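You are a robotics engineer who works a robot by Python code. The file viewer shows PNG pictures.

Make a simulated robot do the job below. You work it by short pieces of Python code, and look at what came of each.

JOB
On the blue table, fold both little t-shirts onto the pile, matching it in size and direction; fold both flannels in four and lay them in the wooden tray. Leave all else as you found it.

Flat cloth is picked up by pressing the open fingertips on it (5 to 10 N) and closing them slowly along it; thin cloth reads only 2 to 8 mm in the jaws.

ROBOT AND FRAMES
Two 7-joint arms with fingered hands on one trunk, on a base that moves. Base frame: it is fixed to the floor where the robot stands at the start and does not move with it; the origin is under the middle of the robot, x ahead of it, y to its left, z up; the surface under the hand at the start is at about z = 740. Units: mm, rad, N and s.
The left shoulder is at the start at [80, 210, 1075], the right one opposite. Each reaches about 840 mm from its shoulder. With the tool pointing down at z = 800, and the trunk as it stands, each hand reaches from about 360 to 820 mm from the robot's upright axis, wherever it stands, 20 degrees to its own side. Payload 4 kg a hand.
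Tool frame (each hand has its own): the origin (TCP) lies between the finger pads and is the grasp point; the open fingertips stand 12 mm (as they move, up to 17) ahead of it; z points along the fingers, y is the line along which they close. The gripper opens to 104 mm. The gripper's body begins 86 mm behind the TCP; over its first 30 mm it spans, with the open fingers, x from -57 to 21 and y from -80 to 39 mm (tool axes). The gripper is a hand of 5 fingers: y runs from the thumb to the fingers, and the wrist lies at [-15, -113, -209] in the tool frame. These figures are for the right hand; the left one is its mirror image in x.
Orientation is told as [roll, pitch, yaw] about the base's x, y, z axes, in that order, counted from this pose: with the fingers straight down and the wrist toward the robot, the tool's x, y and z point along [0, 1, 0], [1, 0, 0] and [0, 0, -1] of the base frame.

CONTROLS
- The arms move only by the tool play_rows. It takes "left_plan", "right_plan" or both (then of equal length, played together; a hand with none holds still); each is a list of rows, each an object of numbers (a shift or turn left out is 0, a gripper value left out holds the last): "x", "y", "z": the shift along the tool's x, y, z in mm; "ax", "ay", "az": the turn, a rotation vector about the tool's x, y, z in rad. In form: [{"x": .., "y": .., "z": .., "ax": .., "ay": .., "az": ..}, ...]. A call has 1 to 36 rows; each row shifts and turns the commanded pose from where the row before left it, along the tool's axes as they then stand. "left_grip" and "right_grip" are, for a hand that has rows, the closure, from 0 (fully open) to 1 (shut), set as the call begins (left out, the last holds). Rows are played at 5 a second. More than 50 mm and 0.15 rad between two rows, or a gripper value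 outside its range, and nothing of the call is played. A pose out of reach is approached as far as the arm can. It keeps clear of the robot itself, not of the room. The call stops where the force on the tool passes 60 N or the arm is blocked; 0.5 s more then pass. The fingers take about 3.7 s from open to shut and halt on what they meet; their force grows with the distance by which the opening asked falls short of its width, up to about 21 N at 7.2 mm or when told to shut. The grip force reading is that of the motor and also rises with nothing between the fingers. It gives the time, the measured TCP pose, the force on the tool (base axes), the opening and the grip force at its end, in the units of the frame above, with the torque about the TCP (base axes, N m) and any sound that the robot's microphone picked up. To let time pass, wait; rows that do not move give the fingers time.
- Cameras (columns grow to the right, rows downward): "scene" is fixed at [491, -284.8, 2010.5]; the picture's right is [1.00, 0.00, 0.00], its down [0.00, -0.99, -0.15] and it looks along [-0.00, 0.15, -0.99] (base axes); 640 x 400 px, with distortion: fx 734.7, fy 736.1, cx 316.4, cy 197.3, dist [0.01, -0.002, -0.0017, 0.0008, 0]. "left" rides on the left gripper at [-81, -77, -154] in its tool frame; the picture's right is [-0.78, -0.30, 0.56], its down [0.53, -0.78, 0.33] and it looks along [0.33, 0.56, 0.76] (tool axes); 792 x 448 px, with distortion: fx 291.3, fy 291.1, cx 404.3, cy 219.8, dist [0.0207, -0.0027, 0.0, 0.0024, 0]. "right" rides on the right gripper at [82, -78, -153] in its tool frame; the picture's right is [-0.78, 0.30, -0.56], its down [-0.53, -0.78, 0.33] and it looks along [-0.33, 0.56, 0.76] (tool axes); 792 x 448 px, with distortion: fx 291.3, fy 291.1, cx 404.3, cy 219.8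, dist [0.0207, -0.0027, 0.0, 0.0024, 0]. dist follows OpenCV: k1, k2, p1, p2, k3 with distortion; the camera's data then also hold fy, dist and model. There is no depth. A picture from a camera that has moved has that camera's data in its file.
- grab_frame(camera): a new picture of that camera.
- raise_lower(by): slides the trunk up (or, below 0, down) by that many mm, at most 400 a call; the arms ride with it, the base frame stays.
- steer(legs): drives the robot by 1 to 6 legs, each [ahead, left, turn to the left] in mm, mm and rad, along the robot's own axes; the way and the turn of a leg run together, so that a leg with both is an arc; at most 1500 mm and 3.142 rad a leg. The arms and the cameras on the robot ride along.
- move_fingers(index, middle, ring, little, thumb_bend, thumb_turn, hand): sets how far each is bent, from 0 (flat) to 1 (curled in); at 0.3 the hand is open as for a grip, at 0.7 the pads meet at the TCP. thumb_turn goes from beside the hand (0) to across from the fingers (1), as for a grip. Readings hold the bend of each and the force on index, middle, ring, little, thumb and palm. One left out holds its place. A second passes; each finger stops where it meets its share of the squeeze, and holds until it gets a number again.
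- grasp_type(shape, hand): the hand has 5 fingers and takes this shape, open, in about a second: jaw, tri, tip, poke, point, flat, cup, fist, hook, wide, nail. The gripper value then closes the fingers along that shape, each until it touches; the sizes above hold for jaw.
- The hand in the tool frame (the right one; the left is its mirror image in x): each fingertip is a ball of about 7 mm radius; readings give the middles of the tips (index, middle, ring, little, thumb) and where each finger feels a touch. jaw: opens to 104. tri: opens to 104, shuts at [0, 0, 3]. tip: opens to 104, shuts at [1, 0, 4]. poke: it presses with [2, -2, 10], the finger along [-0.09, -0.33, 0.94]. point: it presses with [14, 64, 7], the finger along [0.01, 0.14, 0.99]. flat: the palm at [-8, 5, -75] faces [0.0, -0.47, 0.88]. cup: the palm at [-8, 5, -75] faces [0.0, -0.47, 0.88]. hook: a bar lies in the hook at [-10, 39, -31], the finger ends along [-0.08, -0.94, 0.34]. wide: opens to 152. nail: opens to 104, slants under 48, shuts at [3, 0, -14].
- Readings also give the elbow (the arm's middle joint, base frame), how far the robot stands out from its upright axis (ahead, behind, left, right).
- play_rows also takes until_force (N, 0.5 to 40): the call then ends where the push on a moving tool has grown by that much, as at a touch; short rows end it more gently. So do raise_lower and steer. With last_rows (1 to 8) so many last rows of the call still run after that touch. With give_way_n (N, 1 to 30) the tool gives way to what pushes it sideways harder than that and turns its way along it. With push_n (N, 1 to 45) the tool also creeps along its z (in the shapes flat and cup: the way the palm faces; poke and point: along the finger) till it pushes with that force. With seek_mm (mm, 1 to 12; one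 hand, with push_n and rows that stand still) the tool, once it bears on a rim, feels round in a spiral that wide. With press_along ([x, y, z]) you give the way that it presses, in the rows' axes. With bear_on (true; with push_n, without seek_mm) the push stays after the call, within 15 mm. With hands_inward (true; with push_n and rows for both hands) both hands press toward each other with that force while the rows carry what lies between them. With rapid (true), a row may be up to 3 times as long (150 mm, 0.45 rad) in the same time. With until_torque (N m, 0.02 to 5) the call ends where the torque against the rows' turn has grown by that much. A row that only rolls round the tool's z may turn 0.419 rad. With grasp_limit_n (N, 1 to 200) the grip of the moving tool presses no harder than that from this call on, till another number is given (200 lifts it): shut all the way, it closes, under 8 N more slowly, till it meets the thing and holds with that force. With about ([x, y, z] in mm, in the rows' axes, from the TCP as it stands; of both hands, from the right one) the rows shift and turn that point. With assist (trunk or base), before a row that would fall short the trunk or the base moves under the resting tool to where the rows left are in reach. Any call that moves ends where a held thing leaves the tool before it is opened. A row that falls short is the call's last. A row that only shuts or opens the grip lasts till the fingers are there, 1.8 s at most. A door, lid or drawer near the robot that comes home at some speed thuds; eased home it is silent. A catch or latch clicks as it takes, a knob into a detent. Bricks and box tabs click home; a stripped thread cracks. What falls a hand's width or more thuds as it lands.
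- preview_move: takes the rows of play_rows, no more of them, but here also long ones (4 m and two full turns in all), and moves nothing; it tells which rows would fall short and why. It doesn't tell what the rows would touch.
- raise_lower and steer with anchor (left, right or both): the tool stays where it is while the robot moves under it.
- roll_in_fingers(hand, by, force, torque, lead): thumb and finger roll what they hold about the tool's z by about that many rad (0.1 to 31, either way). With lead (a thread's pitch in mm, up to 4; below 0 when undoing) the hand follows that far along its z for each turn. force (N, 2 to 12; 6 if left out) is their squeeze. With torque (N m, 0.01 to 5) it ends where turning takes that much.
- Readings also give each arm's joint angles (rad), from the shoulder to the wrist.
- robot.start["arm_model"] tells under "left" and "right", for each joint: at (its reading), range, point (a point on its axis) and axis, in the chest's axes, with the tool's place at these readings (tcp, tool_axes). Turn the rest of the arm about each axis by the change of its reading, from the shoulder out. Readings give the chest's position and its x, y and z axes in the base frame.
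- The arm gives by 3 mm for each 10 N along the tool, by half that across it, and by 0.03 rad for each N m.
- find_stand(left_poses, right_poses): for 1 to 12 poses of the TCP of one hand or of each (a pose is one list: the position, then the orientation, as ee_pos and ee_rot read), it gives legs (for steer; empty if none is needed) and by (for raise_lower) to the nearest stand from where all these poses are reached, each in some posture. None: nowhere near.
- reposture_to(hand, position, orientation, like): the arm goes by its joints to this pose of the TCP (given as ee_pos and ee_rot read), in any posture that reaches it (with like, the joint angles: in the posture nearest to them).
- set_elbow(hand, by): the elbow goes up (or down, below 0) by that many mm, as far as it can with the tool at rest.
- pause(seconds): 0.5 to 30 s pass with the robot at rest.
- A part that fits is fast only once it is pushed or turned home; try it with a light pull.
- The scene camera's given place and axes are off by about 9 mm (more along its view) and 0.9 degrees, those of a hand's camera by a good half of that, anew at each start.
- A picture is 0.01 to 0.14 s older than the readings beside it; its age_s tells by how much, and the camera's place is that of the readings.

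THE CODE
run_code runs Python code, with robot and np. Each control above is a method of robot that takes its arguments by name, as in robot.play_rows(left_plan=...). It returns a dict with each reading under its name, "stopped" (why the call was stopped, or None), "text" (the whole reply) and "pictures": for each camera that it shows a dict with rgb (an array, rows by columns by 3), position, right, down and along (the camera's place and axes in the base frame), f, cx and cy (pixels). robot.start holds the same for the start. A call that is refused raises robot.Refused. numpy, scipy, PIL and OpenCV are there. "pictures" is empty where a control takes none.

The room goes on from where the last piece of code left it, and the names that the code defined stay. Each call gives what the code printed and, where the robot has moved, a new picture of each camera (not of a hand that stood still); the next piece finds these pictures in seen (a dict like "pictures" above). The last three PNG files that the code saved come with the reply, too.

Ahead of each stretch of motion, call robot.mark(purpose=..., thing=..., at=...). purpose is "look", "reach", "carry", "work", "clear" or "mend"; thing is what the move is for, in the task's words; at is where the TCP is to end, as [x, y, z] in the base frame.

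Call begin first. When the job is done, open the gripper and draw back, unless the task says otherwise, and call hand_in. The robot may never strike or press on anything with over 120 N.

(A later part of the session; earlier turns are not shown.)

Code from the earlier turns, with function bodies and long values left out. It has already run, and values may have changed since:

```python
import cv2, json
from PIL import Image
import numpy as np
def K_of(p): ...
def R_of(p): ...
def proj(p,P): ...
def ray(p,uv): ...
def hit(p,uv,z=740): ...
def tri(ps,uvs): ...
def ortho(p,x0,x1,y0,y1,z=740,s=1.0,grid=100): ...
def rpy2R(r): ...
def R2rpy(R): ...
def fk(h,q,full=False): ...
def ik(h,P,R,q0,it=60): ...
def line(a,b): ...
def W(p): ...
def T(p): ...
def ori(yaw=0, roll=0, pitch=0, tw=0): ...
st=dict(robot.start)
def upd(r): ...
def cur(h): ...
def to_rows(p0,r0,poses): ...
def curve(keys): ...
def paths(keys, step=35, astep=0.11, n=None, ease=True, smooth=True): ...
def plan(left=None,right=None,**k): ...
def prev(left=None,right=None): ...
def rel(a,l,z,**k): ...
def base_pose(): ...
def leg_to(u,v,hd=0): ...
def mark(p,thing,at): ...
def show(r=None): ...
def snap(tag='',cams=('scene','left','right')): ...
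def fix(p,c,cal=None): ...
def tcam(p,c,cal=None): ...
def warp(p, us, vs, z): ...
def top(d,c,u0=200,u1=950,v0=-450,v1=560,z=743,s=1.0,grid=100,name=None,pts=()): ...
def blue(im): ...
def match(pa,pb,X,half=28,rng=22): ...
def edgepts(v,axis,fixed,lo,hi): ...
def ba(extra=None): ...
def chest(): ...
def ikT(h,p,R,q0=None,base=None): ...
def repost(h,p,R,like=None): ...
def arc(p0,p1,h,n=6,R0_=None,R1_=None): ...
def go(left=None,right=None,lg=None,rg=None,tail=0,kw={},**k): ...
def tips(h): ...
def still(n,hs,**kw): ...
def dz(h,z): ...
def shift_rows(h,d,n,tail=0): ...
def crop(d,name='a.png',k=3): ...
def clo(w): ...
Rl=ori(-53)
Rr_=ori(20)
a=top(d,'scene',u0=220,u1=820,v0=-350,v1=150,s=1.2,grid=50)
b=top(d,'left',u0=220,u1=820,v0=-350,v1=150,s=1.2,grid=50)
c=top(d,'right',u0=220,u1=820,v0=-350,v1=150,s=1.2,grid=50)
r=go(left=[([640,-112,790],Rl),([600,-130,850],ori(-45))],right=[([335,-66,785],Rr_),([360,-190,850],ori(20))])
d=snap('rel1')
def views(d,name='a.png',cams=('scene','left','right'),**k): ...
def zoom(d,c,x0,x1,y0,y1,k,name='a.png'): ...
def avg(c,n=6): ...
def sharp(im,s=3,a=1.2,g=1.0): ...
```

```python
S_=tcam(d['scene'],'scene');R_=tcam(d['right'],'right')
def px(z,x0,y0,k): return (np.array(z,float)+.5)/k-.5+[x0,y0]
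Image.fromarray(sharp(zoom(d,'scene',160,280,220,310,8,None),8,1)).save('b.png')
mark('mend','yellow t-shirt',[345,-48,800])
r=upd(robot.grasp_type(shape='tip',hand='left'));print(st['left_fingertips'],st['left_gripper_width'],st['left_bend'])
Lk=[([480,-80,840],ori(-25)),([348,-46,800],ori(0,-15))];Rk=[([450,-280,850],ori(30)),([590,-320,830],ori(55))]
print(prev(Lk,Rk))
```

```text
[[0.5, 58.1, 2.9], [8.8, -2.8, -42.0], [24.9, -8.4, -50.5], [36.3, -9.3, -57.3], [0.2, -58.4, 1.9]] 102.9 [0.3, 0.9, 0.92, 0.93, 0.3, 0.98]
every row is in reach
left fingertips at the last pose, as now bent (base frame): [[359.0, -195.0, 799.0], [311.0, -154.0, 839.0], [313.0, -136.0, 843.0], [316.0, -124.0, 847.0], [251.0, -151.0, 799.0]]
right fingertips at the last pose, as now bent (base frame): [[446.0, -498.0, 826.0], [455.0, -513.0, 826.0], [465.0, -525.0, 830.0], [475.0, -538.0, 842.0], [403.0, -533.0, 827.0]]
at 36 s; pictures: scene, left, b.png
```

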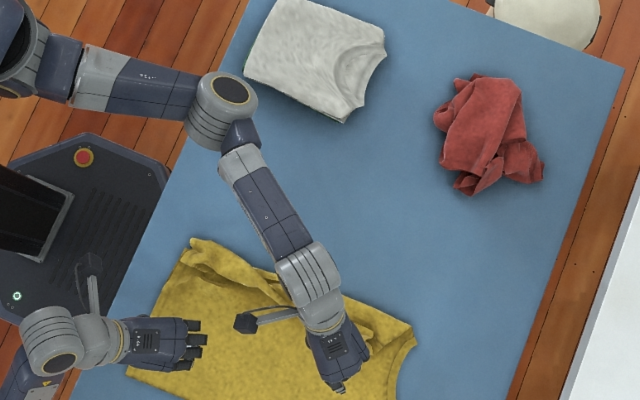

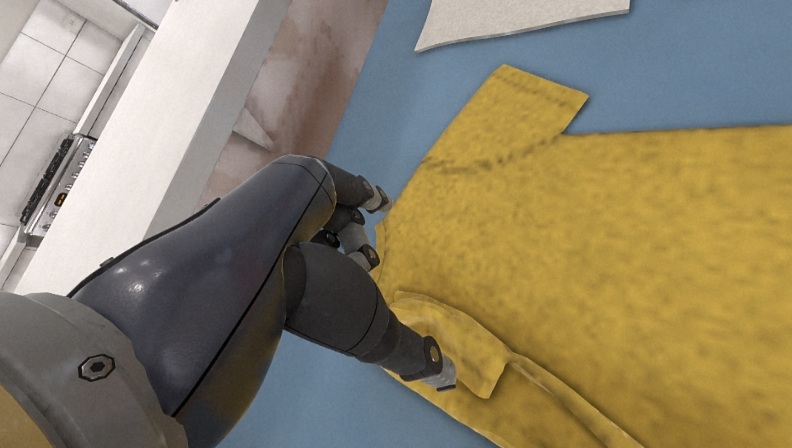

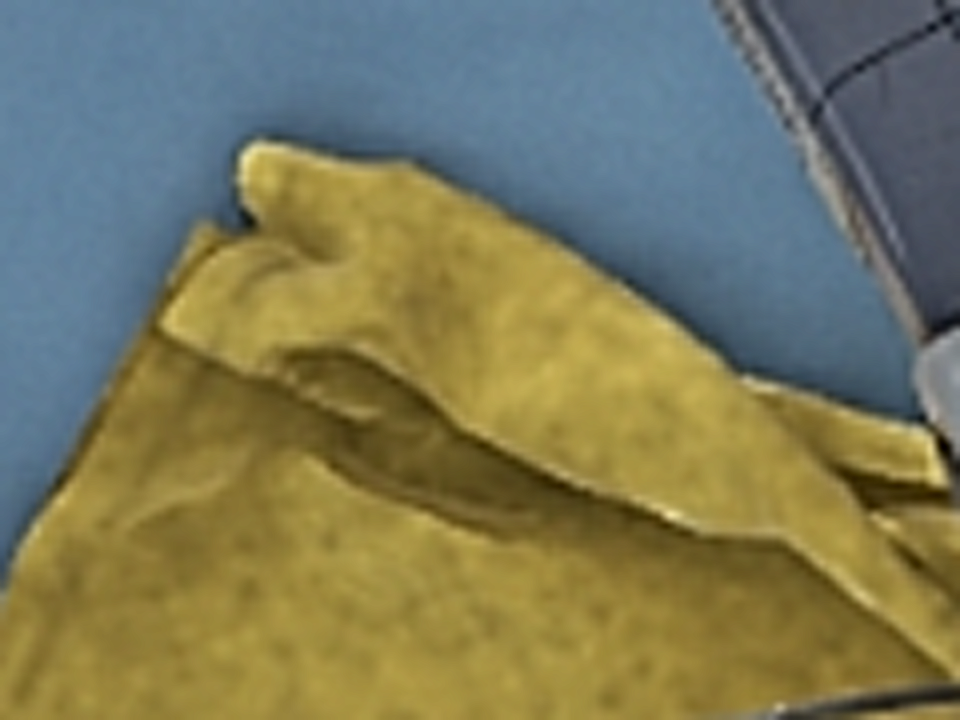

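```python
r=go(left=[([480,-70,835],ori(-25,-10)),([350,-40,785],ori(0,-25))],right=[([460,-270,845],ori(35)),([600,-325,820],ori(55))],lg=clo(50),rg=clo(56),step=40);show(r)
print(st['left_fingertips'],tips('left').round())
d=snap('hov2');views(d,z=750,u0=250,u1=500,v0=-180,v1=40,s=3,cams=('scene','left'),grid=20)
```

```text
left [350.2 -38.9 786.5] rpy [-24.6   0.2  -0. ] F [0.1 0.9 0.8] w 50.3 g 0.1 ff [0.0, 0.0, 0.0, 0.0, 0.0, 0.0] elb [  6.  48. 778.]
right [ 600.5 -324.6  819.6] rpy [-0.1  0.  55.1] F [-0.9 -1.   2. ] w 56.6 g 0.1 ff [0.1, 0.1, 0.0, 0.0, 0.1, 0.1] elb [ 265. -491.  941.]
base [ -38.9 -135.5    0. ] chest z 1075.6 t 38.5
[[-0.2, 32.0, 3.9], [8.9, -4.2, -47.5], [24.7, -7.9, -55.0], [36.0, -8.1, -61.4], [-0.2, -32.6, 3.7]] [[382. -41. 783.]
 [346. -11. 826.]
 [342.   6. 826.]
 [342.  19. 827.]
 [318. -41. 783.]]
at 39 s; pictures: scene, right, left, a.png
```

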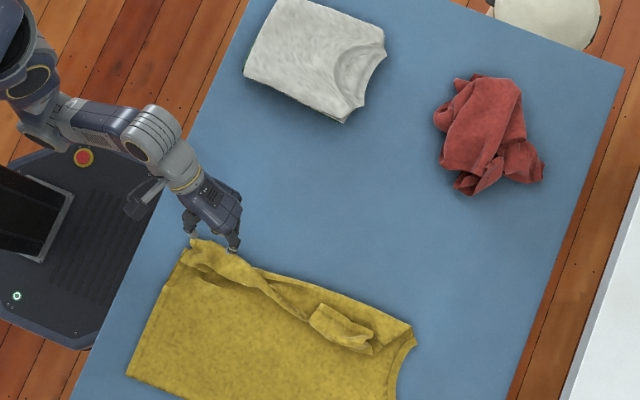

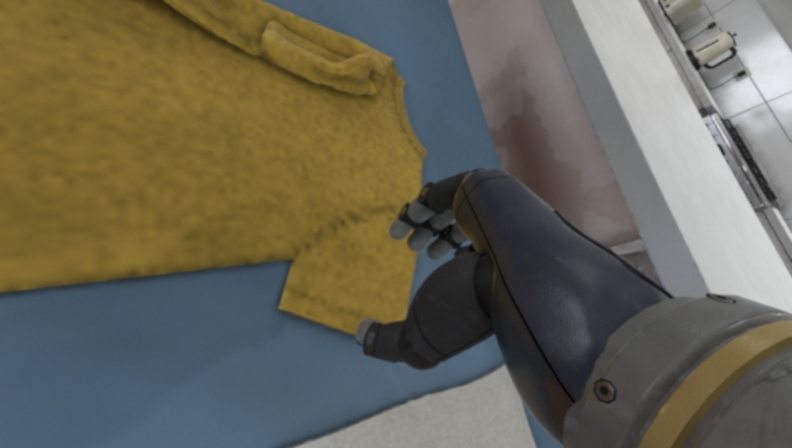

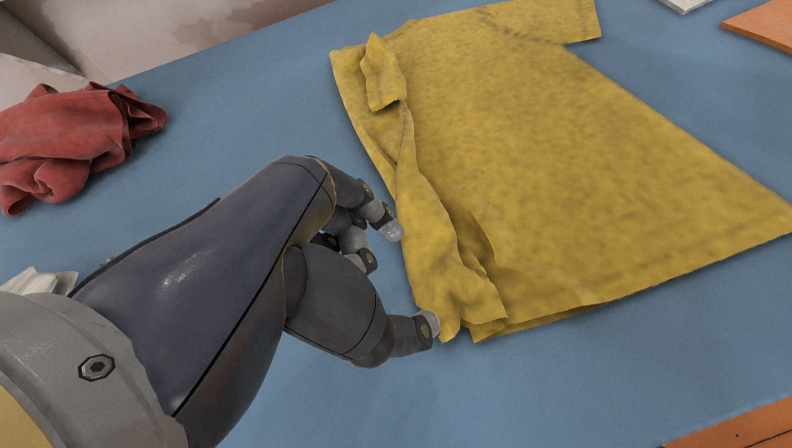

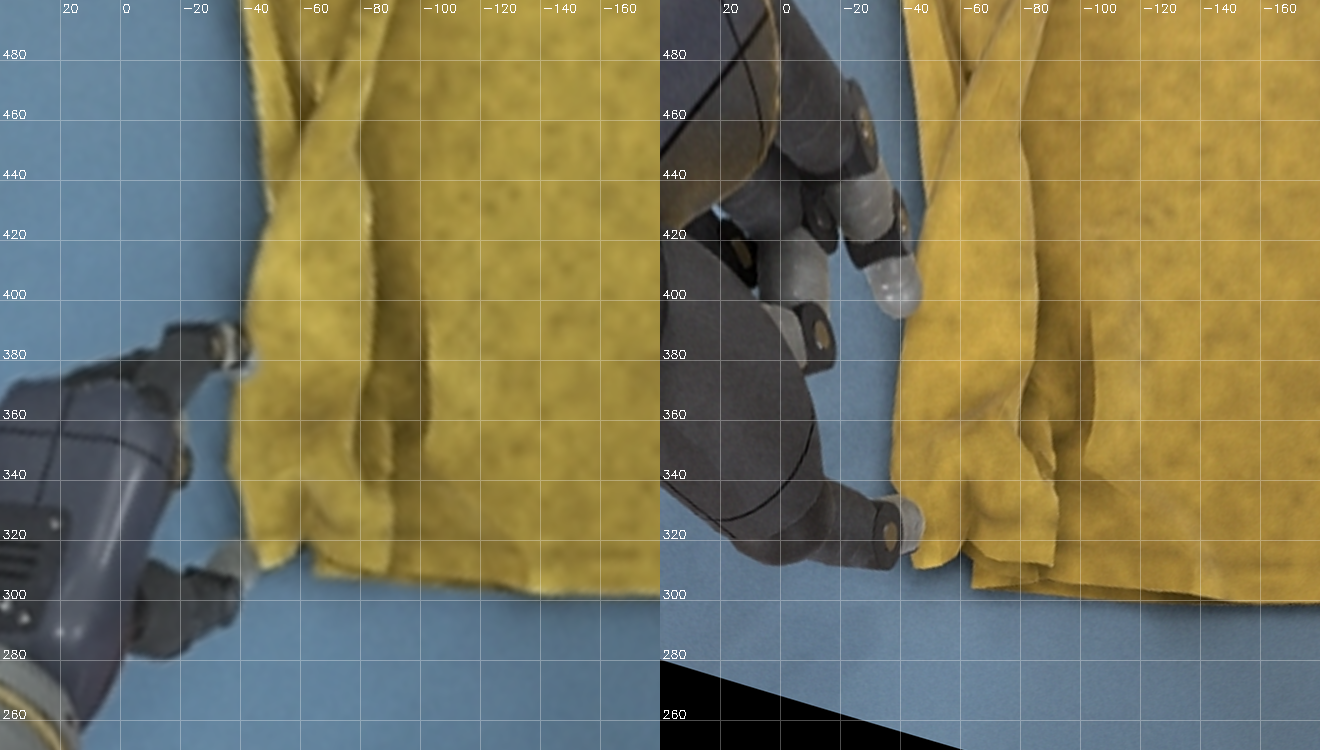

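```python
Rl=ori(0,-25)
r=go(left=[([351,-45,765],Rl),([351,-45,754],Rl)],n=4)
r=still(4,['left'],push_n=7);show(r)
r=upd(robot.play_rows(left_plan=shift_rows('left',[20,0,0],9,3),left_grip=1,push_n=7,grasp_limit_n=10));show(r)
print(st['left_fingertips'])
d=snap('pinch2');zoom(d,'left',300,560,170,400,4);
```

```text
left [350.9 -47.1 750.8] rpy [-25.4   0.2  -0.2] F [-0.7  0.8  5.1] w 51.4 g 0.0 ff [0.1, 0.0, 0.0, 0.1, 0.0, 0.0] elb [-22.  -2. 792.]
right [ 600.3 -324.8  819.7] rpy [ 0.  -0.1 55.1] F [-0.6 -0.7  2.4] w 56.6 g 0.0 ff [0.0, 0.1, 0.1, 0.0, 0.0, 0.1] elb [ 266. -491.  941.]
base [ -38.9 -135.5    0.2] chest z 1075.3 t 41.2
left [370.2 -48.6 750. ] rpy [-25.4   0.1  -0.2] F [-1.4  1.1  6.6] w 2.6 g 9.8 ff [0.0, 0.0, 0.0, 0.0, 0.1, 0.1] elb [ -3.  30. 781.]
right [ 600.  -324.9  820.1] rpy [ 0.  -0.1 55.1] F [-0.5 -0.7  2.3] w 56.6 g 0.0 ff [0.1, 0.1, 0.0, 0.0, 0.0, 0.0] elb [ 266. -491.  941.]
base [ -38.9 -135.5    0.2] chest z 1075.3 t 44.1
[[-3.1, -3.6, 1.1], [8.8, -3.2, -52.8], [24.4, -7.0, -60.8], [36.1, -7.2, -66.7], [-3.2, -21.9, 3.2]]
at 44 s; pictures: scene, left, a.png
```

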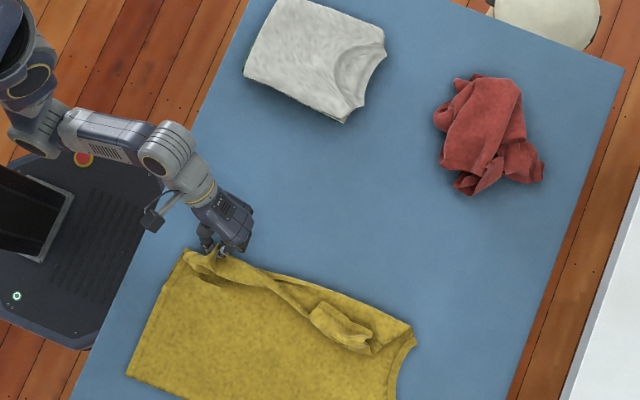

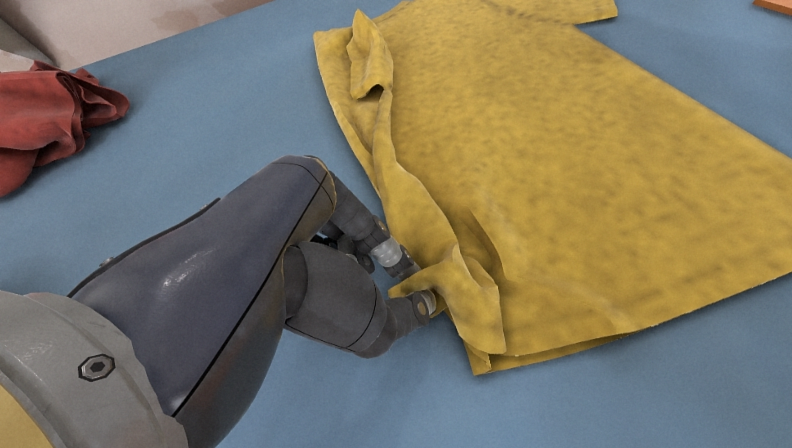

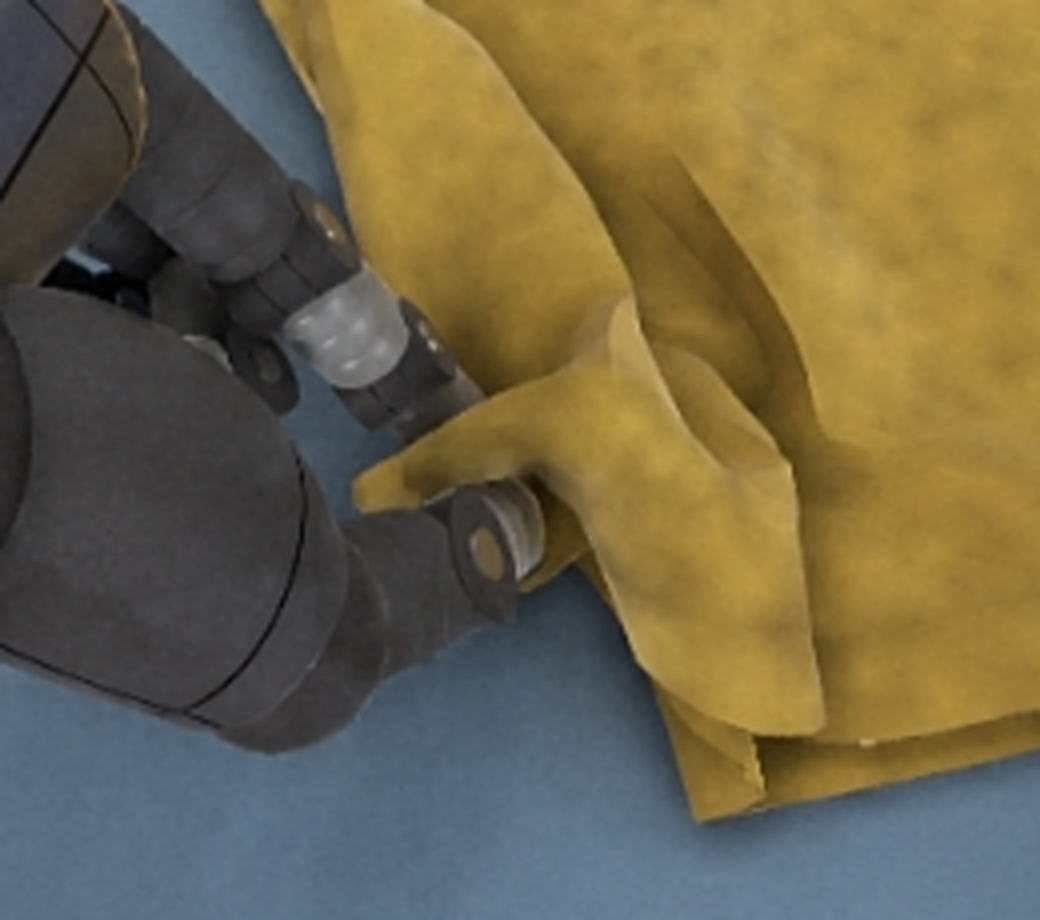

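```python
r=go(left=[([366,-25,768],ori(0,-25)),([364,20,768],ori(0,-25))],step=22);show(r)
d=snap('out');views(d,z=745,u0=250,u1=760,v0=-250,v1=100,s=1.8,cams=('scene','left'),grid=50)
```

```text
left [364.5  20.2 766. ] rpy [-24.8   0.   -0.1] F [-0.9  0.6  0.9] w 1.5 g 10.1 ff [0.0, 0.0, 0.1, 0.1, 0.1, 0.0] elb [ 13.  52. 777.]
right [ 600.4 -324.8  819.8] rpy [ 0.  -0.1 55.1] F [-0.5 -0.9  2.2] w 56.6 g 0.1 ff [0.0, 0.1, 0.0, 0.0, 0.1, 0.0] elb [ 265. -491.  941.]
base [ -38.9 -135.5    0.2] chest z 1075.2 t 45.7
at 46 s; pictures: scene, left, a.png
```

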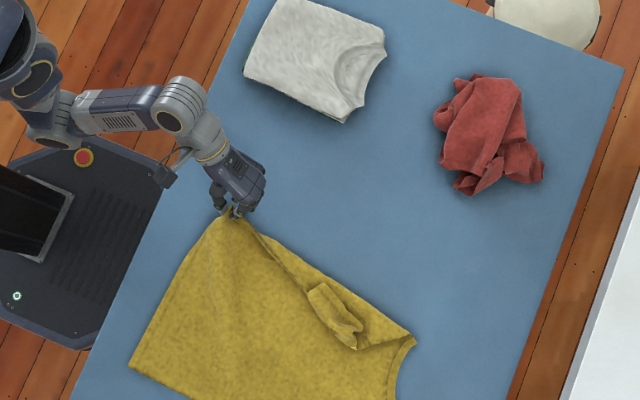

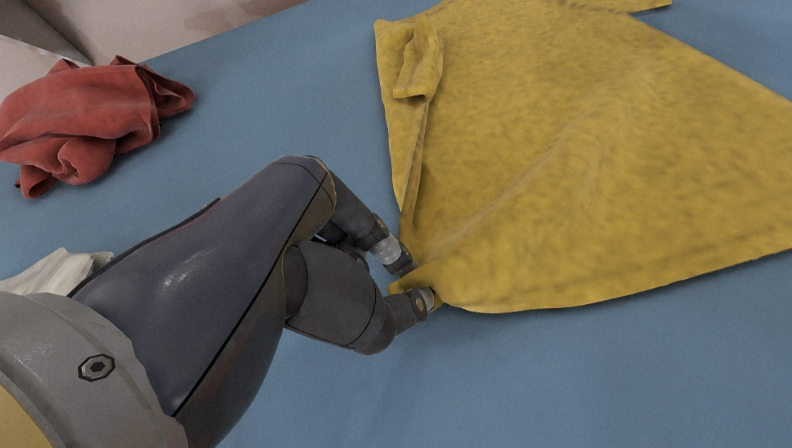

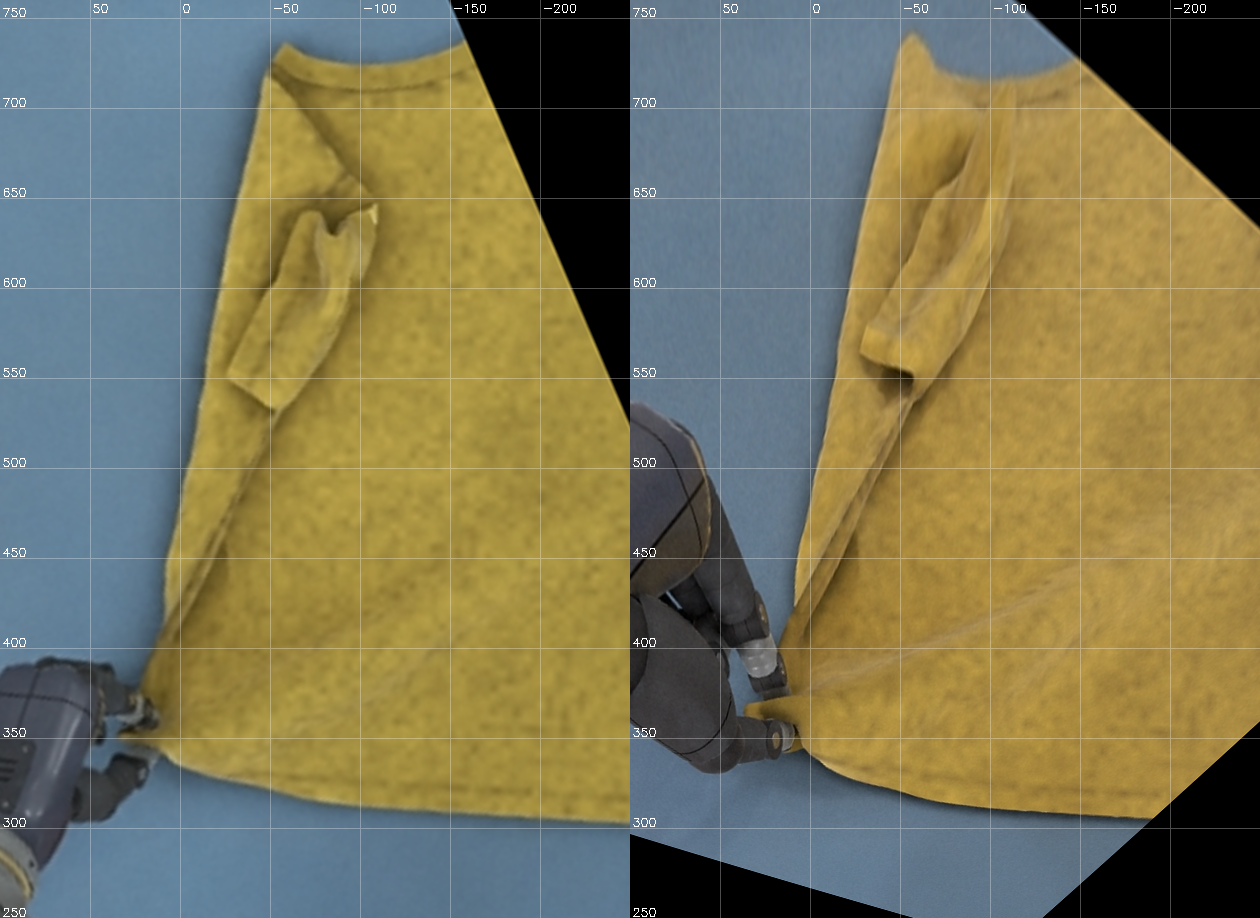

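```python
Lk=[([376,8,782],ori(0,-15)),([384,-25,792],ori(0,5)),([388,-58,782],ori(0,22)),([388,-78,761],ori(0,32))]
print(prev(Lk))
r=go(left=Lk,step=18);show(r)
d=snap('fold1b');views(d,z=745,u0=250,u1=760,v0=-250,v1=100,s=1.8,cams=('scene','left'),grid=50)
```

```text
every row is in reach
left fingertips at the last pose, as now bent (base frame): [[328.0, -219.0, 757.0], [319.0, -239.0, 816.0], [322.0, -229.0, 829.0], [322.0, -221.0, 841.0], [313.0, -211.0, 757.0]]
left [387.1 -78.1 761.6] rpy [32.  -0.2 -0.1] F [0.6 0.8 3.4] w 1.9 g 9.7 ff [0.0, 0.0, 0.0, 0.0, 0.0, 0.1] elb [180.  77. 810.]
right [ 600.4 -325.   819.8] rpy [ 0.  -0.1 55.1] F [-0.5 -1.7  1.9] w 56.6 g 0.1 ff [0.0, 0.0, 0.1, 0.1, 0.0, 0.0] elb [ 265. -491.  941.]
base [ -38.9 -135.5    0.2] chest z 1075.5 t 49.0
at 49 s; pictures: scene, left, a.png
```

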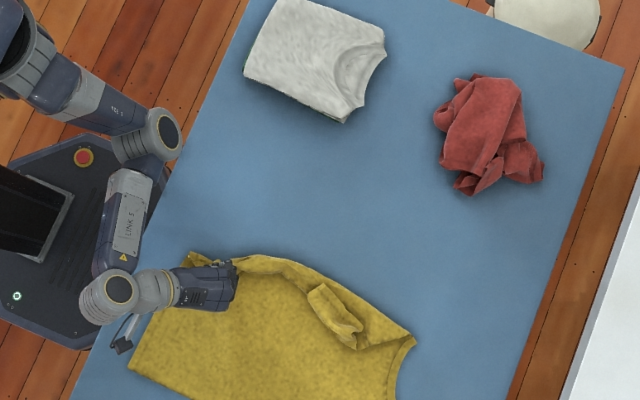

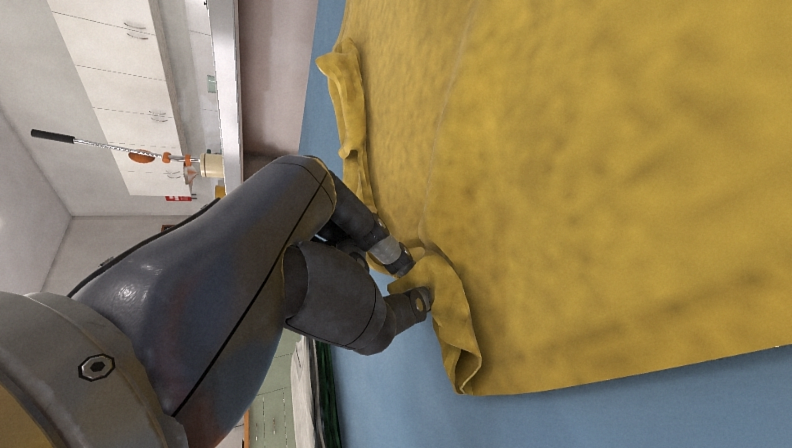

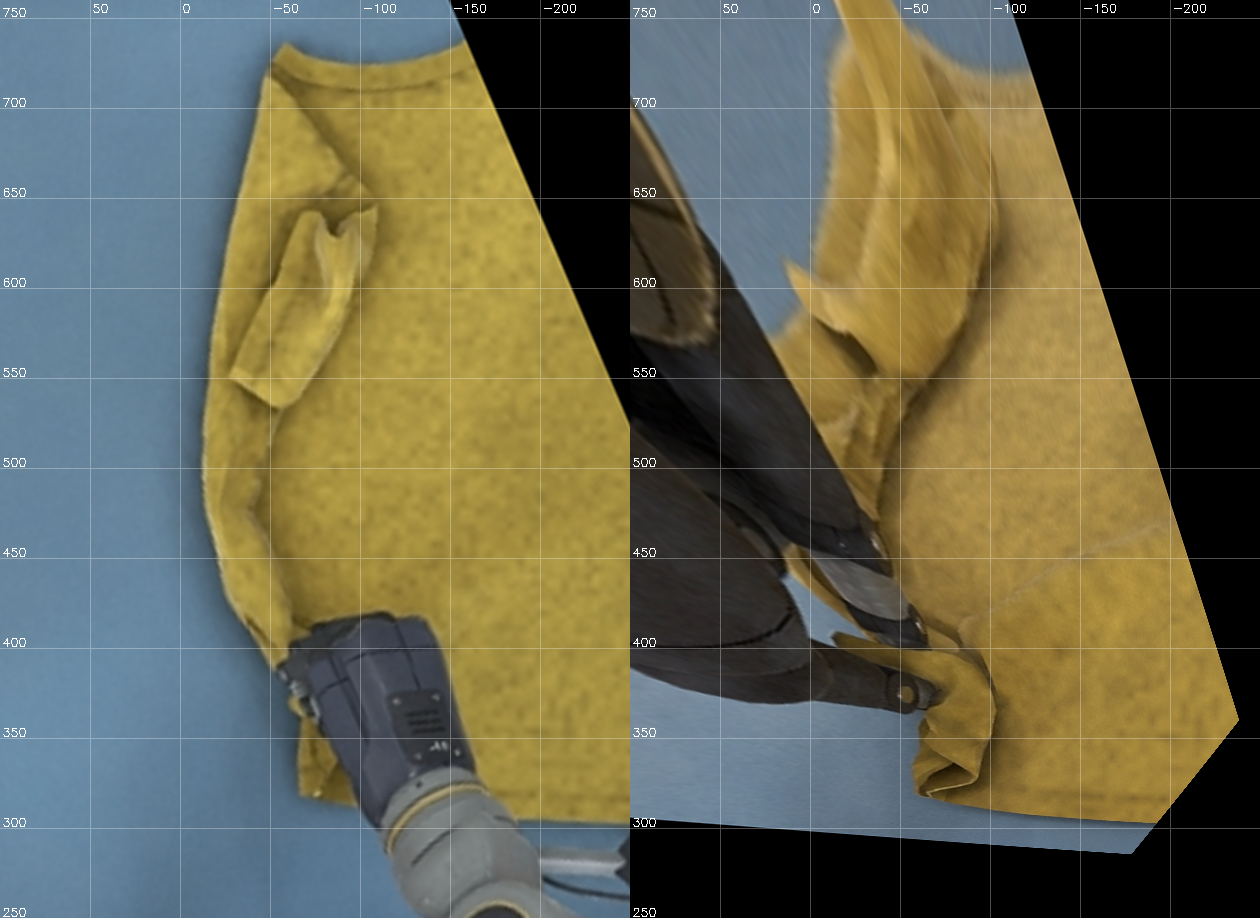

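```python
Lk=[([380,-30,766],ori(0,5)),([372,22,762],ori(0,-5)),([378,14,772],ori(0,35)),([384,-8,778],ori(0,55)),([388,-45,772],ori(0,55)),([388,-68,764],ori(0,55))]
print(prev(Lk))
q=st['left_joint angles']
for p,R in Lk:
    q,e1,e2,pts=ikT('left',p,R,q);print(q.round(2),round(e1),pts[3].round(),pts[5].round())
```

```text
every row is in reach
left fingertips at the last pose, as now bent (base frame): [[333.0, -208.0, 760.0], [316.0, -248.0, 805.0], [317.0, -243.0, 821.0], [316.0, -241.0, 834.0], [318.0, -201.0, 761.0]]
[ 0.19  0.2  -0.7   2.08 -0.25 -1.69  0.41] 0 [ 81.  97. 778.] [267. -33. 976.]
[ 0.44  0.04 -0.54  2.18  0.02 -1.56  0.15] 0 [ 31.  82. 775.] [259.  55. 969.]
[-0.24  0.21 -0.45  1.94 -0.77 -1.8   0.18] 0 [ 86.  74. 778.] [265. -94. 952.]
[-0.84  0.29  0.02  1.66 -1.15 -1.8   0.09] 0 [ 84.  27. 782.] [ 271. -171.  910.]
[-1.19  0.39  0.41  1.53 -1.28 -1.73  0.12] 0 [ 70. -19. 791.] [ 275. -208.  904.]
[-1.32  0.47  0.56  1.44 -1.36 -1.69  0.16] 0 [ 61. -43. 800.] [ 275. -231.  896.]
at 49 s; pictures: scene
```

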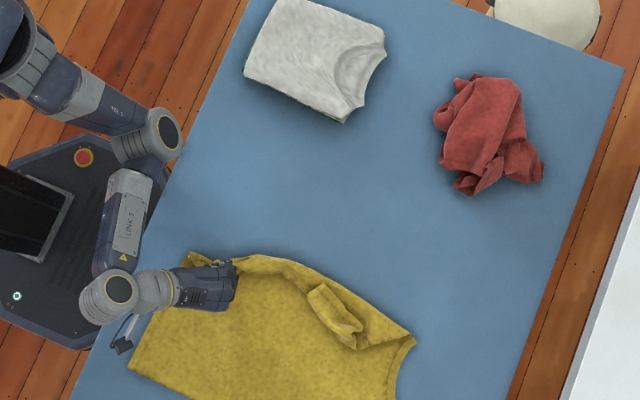

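```python
r=go(left=Lk[:4],step=22,astep=.12);show(r)
d=snap('fold1c');views(d,z=745,u0=250,u1=760,v0=-250,v1=100,s=1.8,cams=('scene',),grid=50)
```

```text
left [385.2  -7.7 777.3] rpy [55.  0. -0.] F [ 0.1 -0.4  1.8] w 1.9 g 10.3 ff [0.0, 0.0, 0.0, 0.1, 0.1, 0.0] elb [143.  76. 793.]
right [ 600.4 -325.1  819.7] rpy [ 0.  -0.1 55.1] F [-1.  -1.6  1.4] w 56.6 g 0.0 ff [0.0, 0.0, 0.1, 0.0, 0.1, 0.1] elb [ 265. -491.  941.]
base [ -38.9 -135.5    0. ] chest z 1075.4 t 53.6
at 54 s; pictures: scene, left, a.png
```

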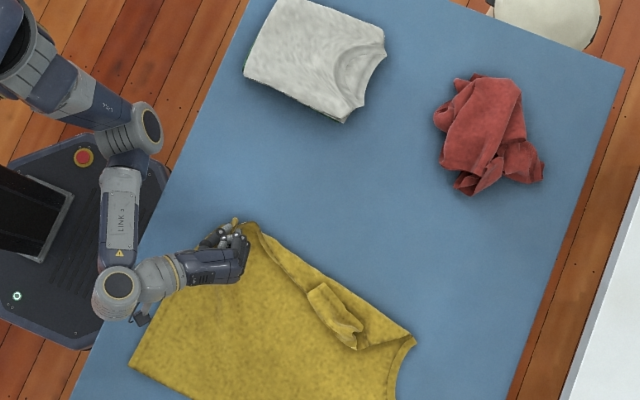

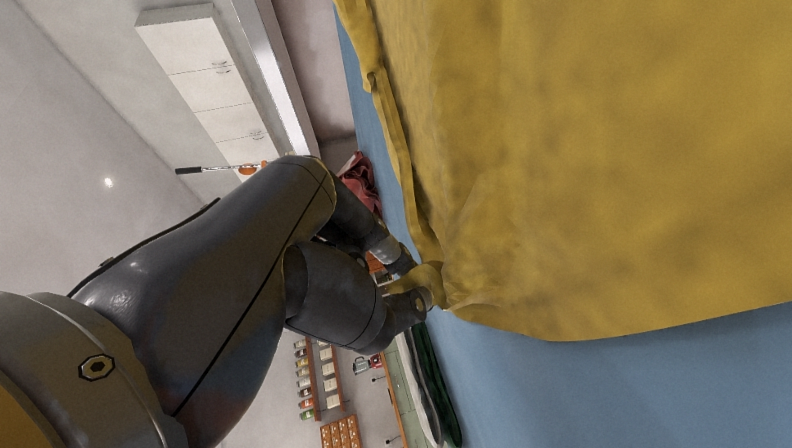

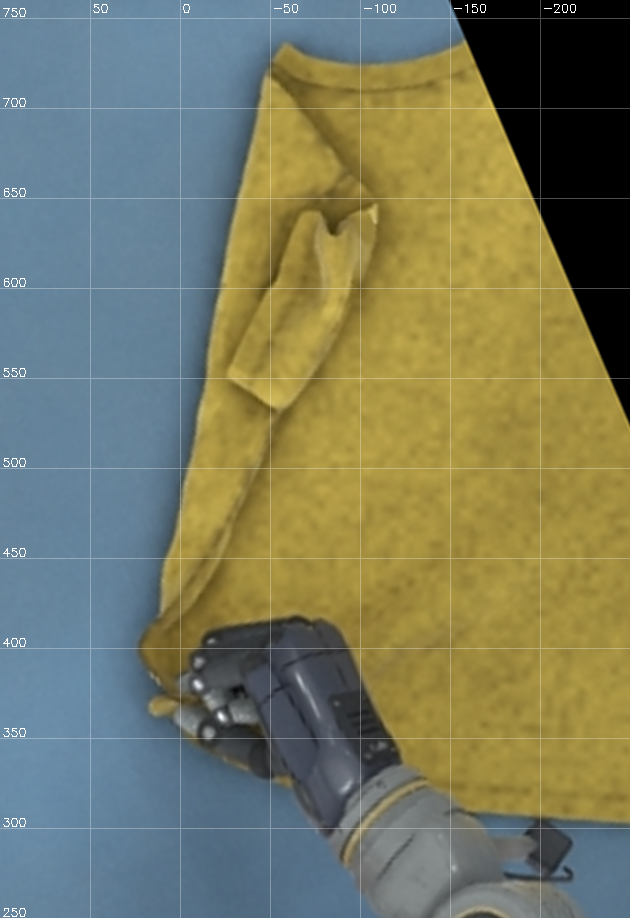

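```python
r=go(left=[([378,-40,771],ori(0,55)),([372,-76,763],ori(0,55))],step=18);show(r)
d=snap('fold1d');views(d,z=745,u0=250,u1=760,v0=-250,v1=100,s=1.8,cams=('scene',),grid=50)
```

```text
left [372.3 -75.9 763.5] rpy [55.  -0.1 -0. ] F [ 0.5 -0.4  2.3] w 1.9 g 9.9 ff [0.0, 0.1, 0.0, 0.0, 0.0, 0.0] elb [133.  16. 795.]
right [ 600.4 -325.2  819.5] rpy [ 0.  -0.1 55.1] F [-0.5 -1.7  1.6] w 56.6 g 0.1 ff [0.0, 0.1, 0.0, 0.0, 0.0, 0.0] elb [ 265. -491.  940.]
base [ -38.9 -135.5    0.2] chest z 1074.7 t 55.1
at 55 s; pictures: scene, left, a.png
```

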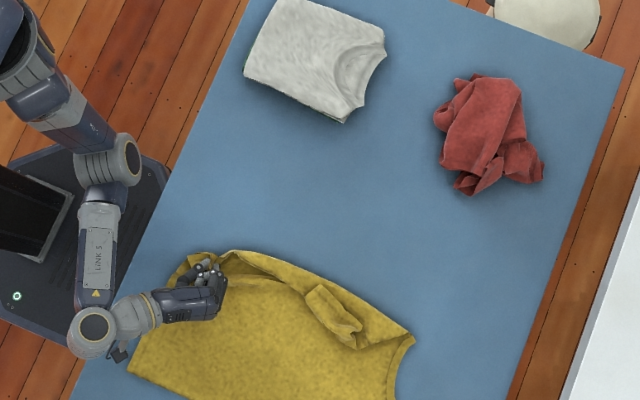

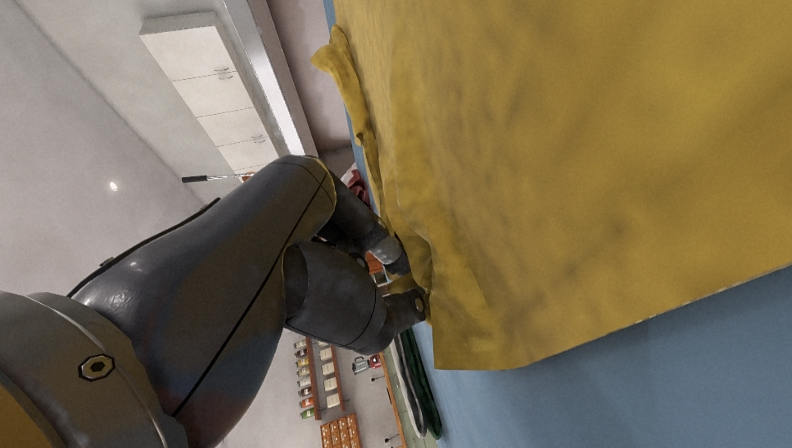

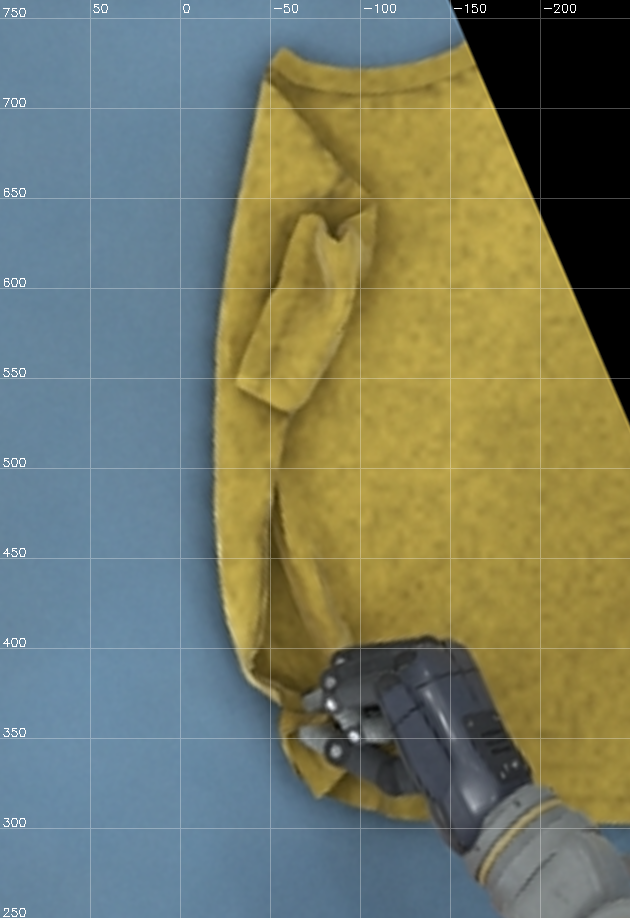

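```python
r=go(left=[([374,-35,772],ori(0,35)),([370,15,765],ori(0,5)),([368,26,753],ori(0,0))],step=25,astep=.13);show(r)
r=upd(robot.play_rows(left_plan=shift_rows('left',[-16,8,0],10,1),left_grip=clo(60),push_n=3));show(r)
r=go(left=[([350,30,775],ori(-15,0)),([345,22,785],ori(-80,0))],lg=clo(32),astep=.13);show(r)
d=snap('flat');views(d,z=744,u0=250,u1=760,v0=-250,v1=100,s=1.8,cams=('scene','left'),grid=50)
```

```text
left [367.9  26.2 753.3] rpy [-0.2 -0.1  0.2] F [ 1.1 -0.5  2.3] w 1.9 g 10.2 ff [0.1, 0.0, 0.0, 0.0, 0.0, 0.0] elb [ 20.  78. 775.]
right [ 600.2 -324.8  820. ] rpy [ 0.  -0.1 55.1] F [-0.6 -1.7  1.6] w 56.6 g 0.1 ff [0.0, 0.0, 0.0, 0.0, 0.1, 0.1] elb [ 265. -491.  940.]
base [ -38.9 -135.5    0. ] chest z 1074.8 t 57.6
left [352.   33.8 751.5] rpy [-0.  -0.1  0.2] F [ 0.4 -1.5  3.2] w 62.5 g 0.2 ff [0.0, 0.0, 0.0, 0.1, 0.0, 0.1] elb [  1.  81. 777.]
right [ 600.3 -324.9  819.8] rpy [ 0.  -0.1 55.1] F [-0.5 -1.6  1.5] w 56.6 g 0.1 ff [0.0, 0.0, 0.1, 0.1, 0.1, 0.0] elb [ 266. -491.  940.]
base [ -38.9 -135.5    0. ] chest z 1074.8 t 60.0
left [344.6  21.9 784.4] rpy [ -0.2   0.3 -79.9] F [ 0.2 -0.   0.4] w 32.6 g 0.1 ff [0.0, 0.0, 0.0, 0.0, 0.1, 0.0] elb [117. 138. 791.]
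right [ 600.4 -324.6  819.8] rpy [ 0.   0.  55.1] F [-0.3 -2.1  1.2] w 56.6 g 0.0 ff [0.0, 0.1, 0.0, 0.0, 0.0, 0.0] elb [ 265. -491.  940.]
base [ -38.9 -135.5    0.2] chest z 1075.1 t 63.8
at 64 s; pictures: scene, left, a.png
```

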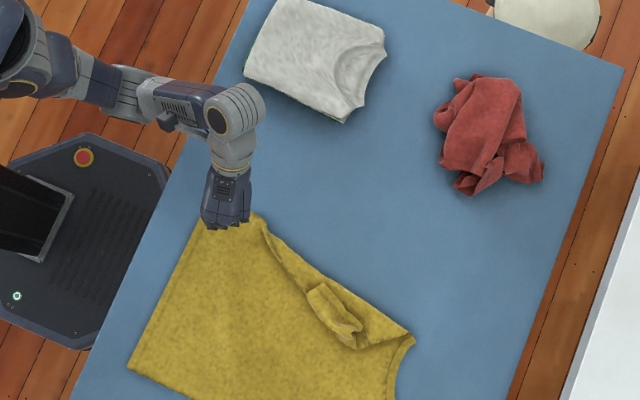

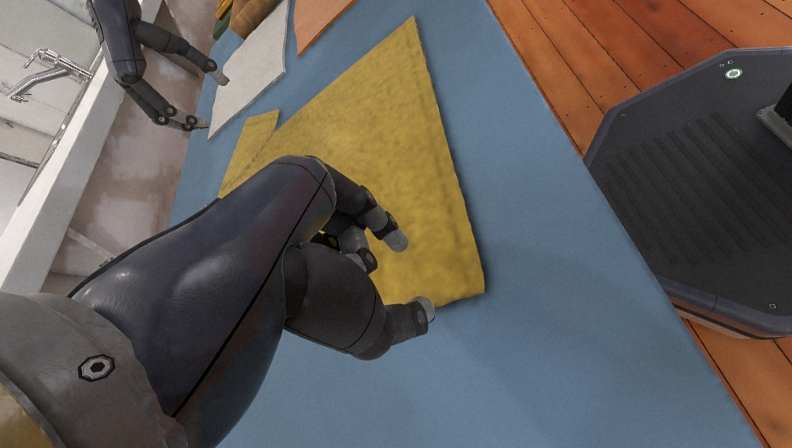

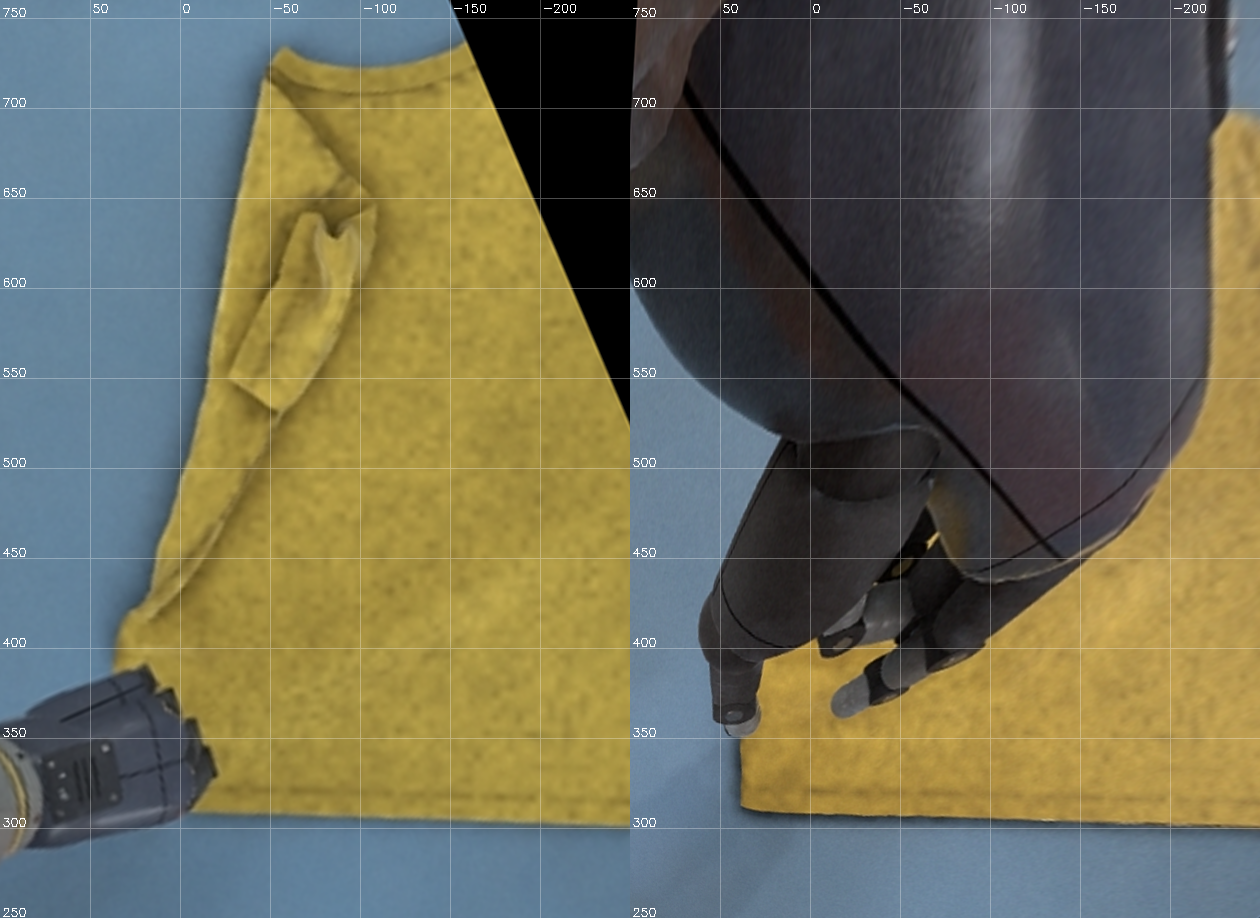

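```python
Rl=ori(-86,0)
r=go(left=[([338,11,765],Rl),([338,11,753.5],Rl)],n=4)
r=still(4,['left'],push_n=7);print(tips('left')[[0,4]].round())
r=upd(robot.play_rows(left_plan=shift_rows('left',[0,-8,0],6,3),left_grip=1,push_n=6,grasp_limit_n=10));show(r)
print(st['left_fingertips'],tips('left')[[0,4]].round())
d=snap('pinch3');zoom(d,'left',300,560,170,400,4);
```

```text
[[340. -12. 748.]
 [337.  35. 748.]]
left [338.3   2.6 752.5] rpy [  0.   -0.6 -86.1] F [-1.6  0.2  4.5] w 0.0 g 10.5 ff [0.1, 0.0, 0.0, 0.0, 0.0, 0.1] elb [ 99. 134. 786.]
right [ 600.4 -324.9  819.9] rpy [ 0.  -0.1 55.1] F [-0.2 -2.1  1. ] w 56.6 g 0.1 ff [0.0, 0.0, 0.0, 0.0, 0.1, 0.0] elb [ 265. -491.  941.]
base [ -38.9 -135.5    0. ] chest z 1075.3 t 68.3
[[-4.7, 6.7, 5.4], [8.9, -3.8, -50.7], [25.0, -7.0, -59.0], [36.4, -8.5, -64.7], [-1.4, -6.8, 4.2]] [[334.  -4. 747.]
 [336.   9. 748.]]
at 69 s; pictures: scene, left, a.png
```

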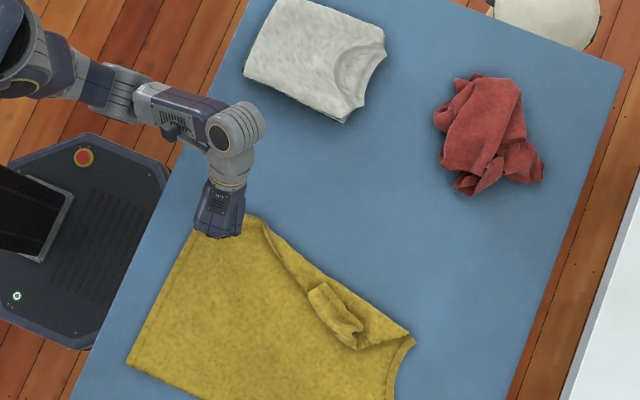

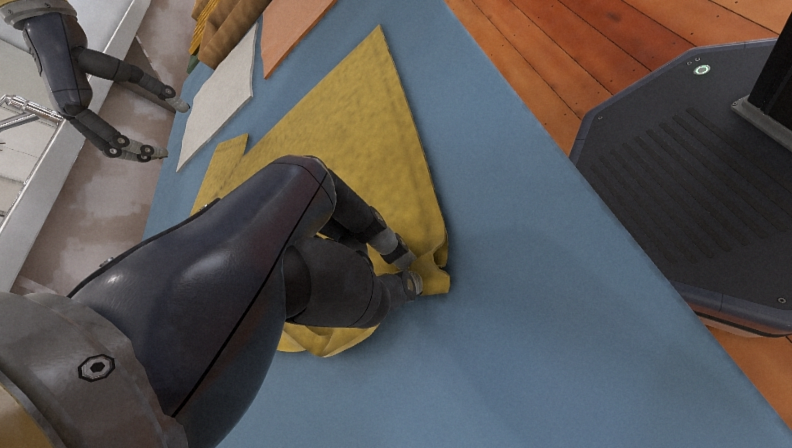

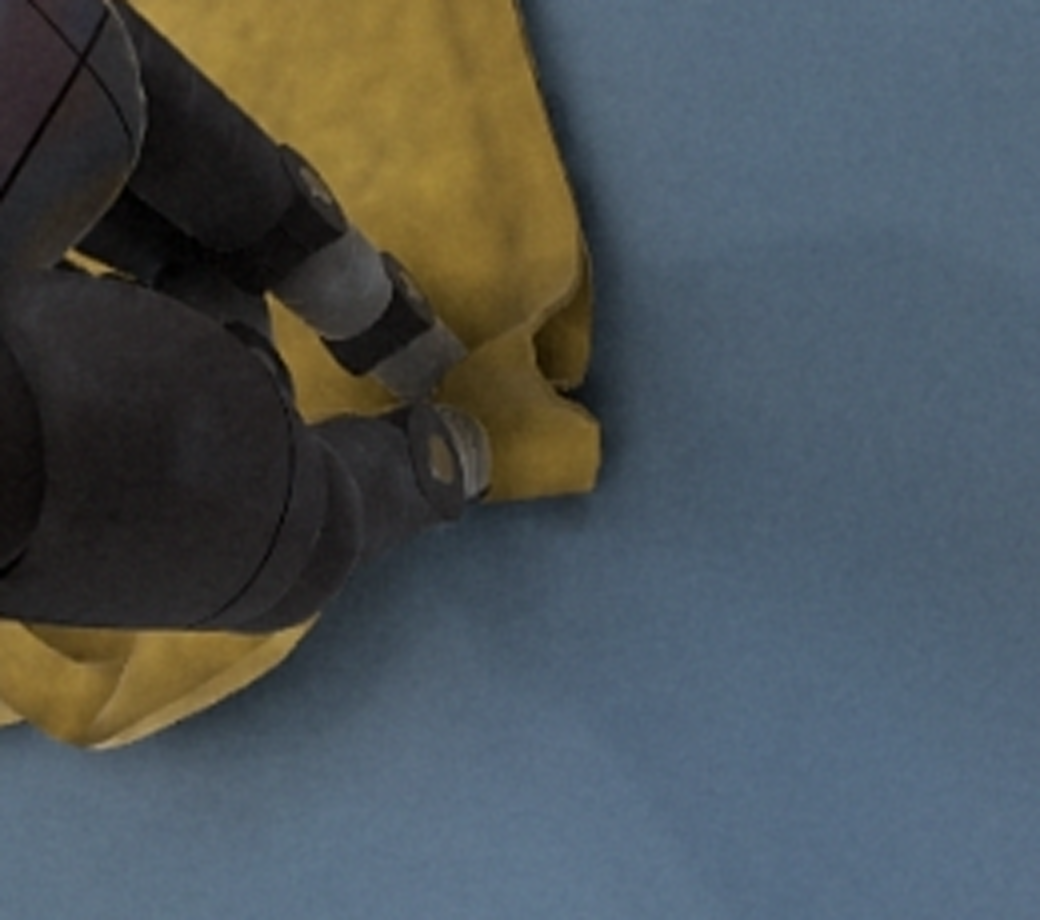

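```python
r=go(left=[([338,-6,770],Rl)],n=3);show(r)
d=snap('lift3');zoom(d,'left',300,560,170,400,4);print(st['left_fingertips'])
```

```text
left [337.8  -5.8 767.5] rpy [  0.2   0.2 -86. ] F [ 0.7 -0.7  0.4] w 0.0 g 10.6 ff [0.1, 0.1, 0.1, 0.0, 0.0, 0.1] elb [109. 137. 789.]
right [ 600.5 -324.6  819.9] rpy [ 0.  -0.1 55.1] F [-0.2 -2.1  1.1] w 56.6 g 0.1 ff [0.0, 0.0, 0.0, 0.0, 0.0, 0.0] elb [ 265. -491.  941.]
base [ -38.9 -135.5    0.2] chest z 1075.2 t 69.7
[[-1.4, 7.0, 4.6], [8.9, -3.1, -58.3], [25.2, -4.7, -65.5], [36.9, -5.9, -72.0], [0.7, -7.1, 2.7]]
at 70 s; pictures: scene, left, a.png
```

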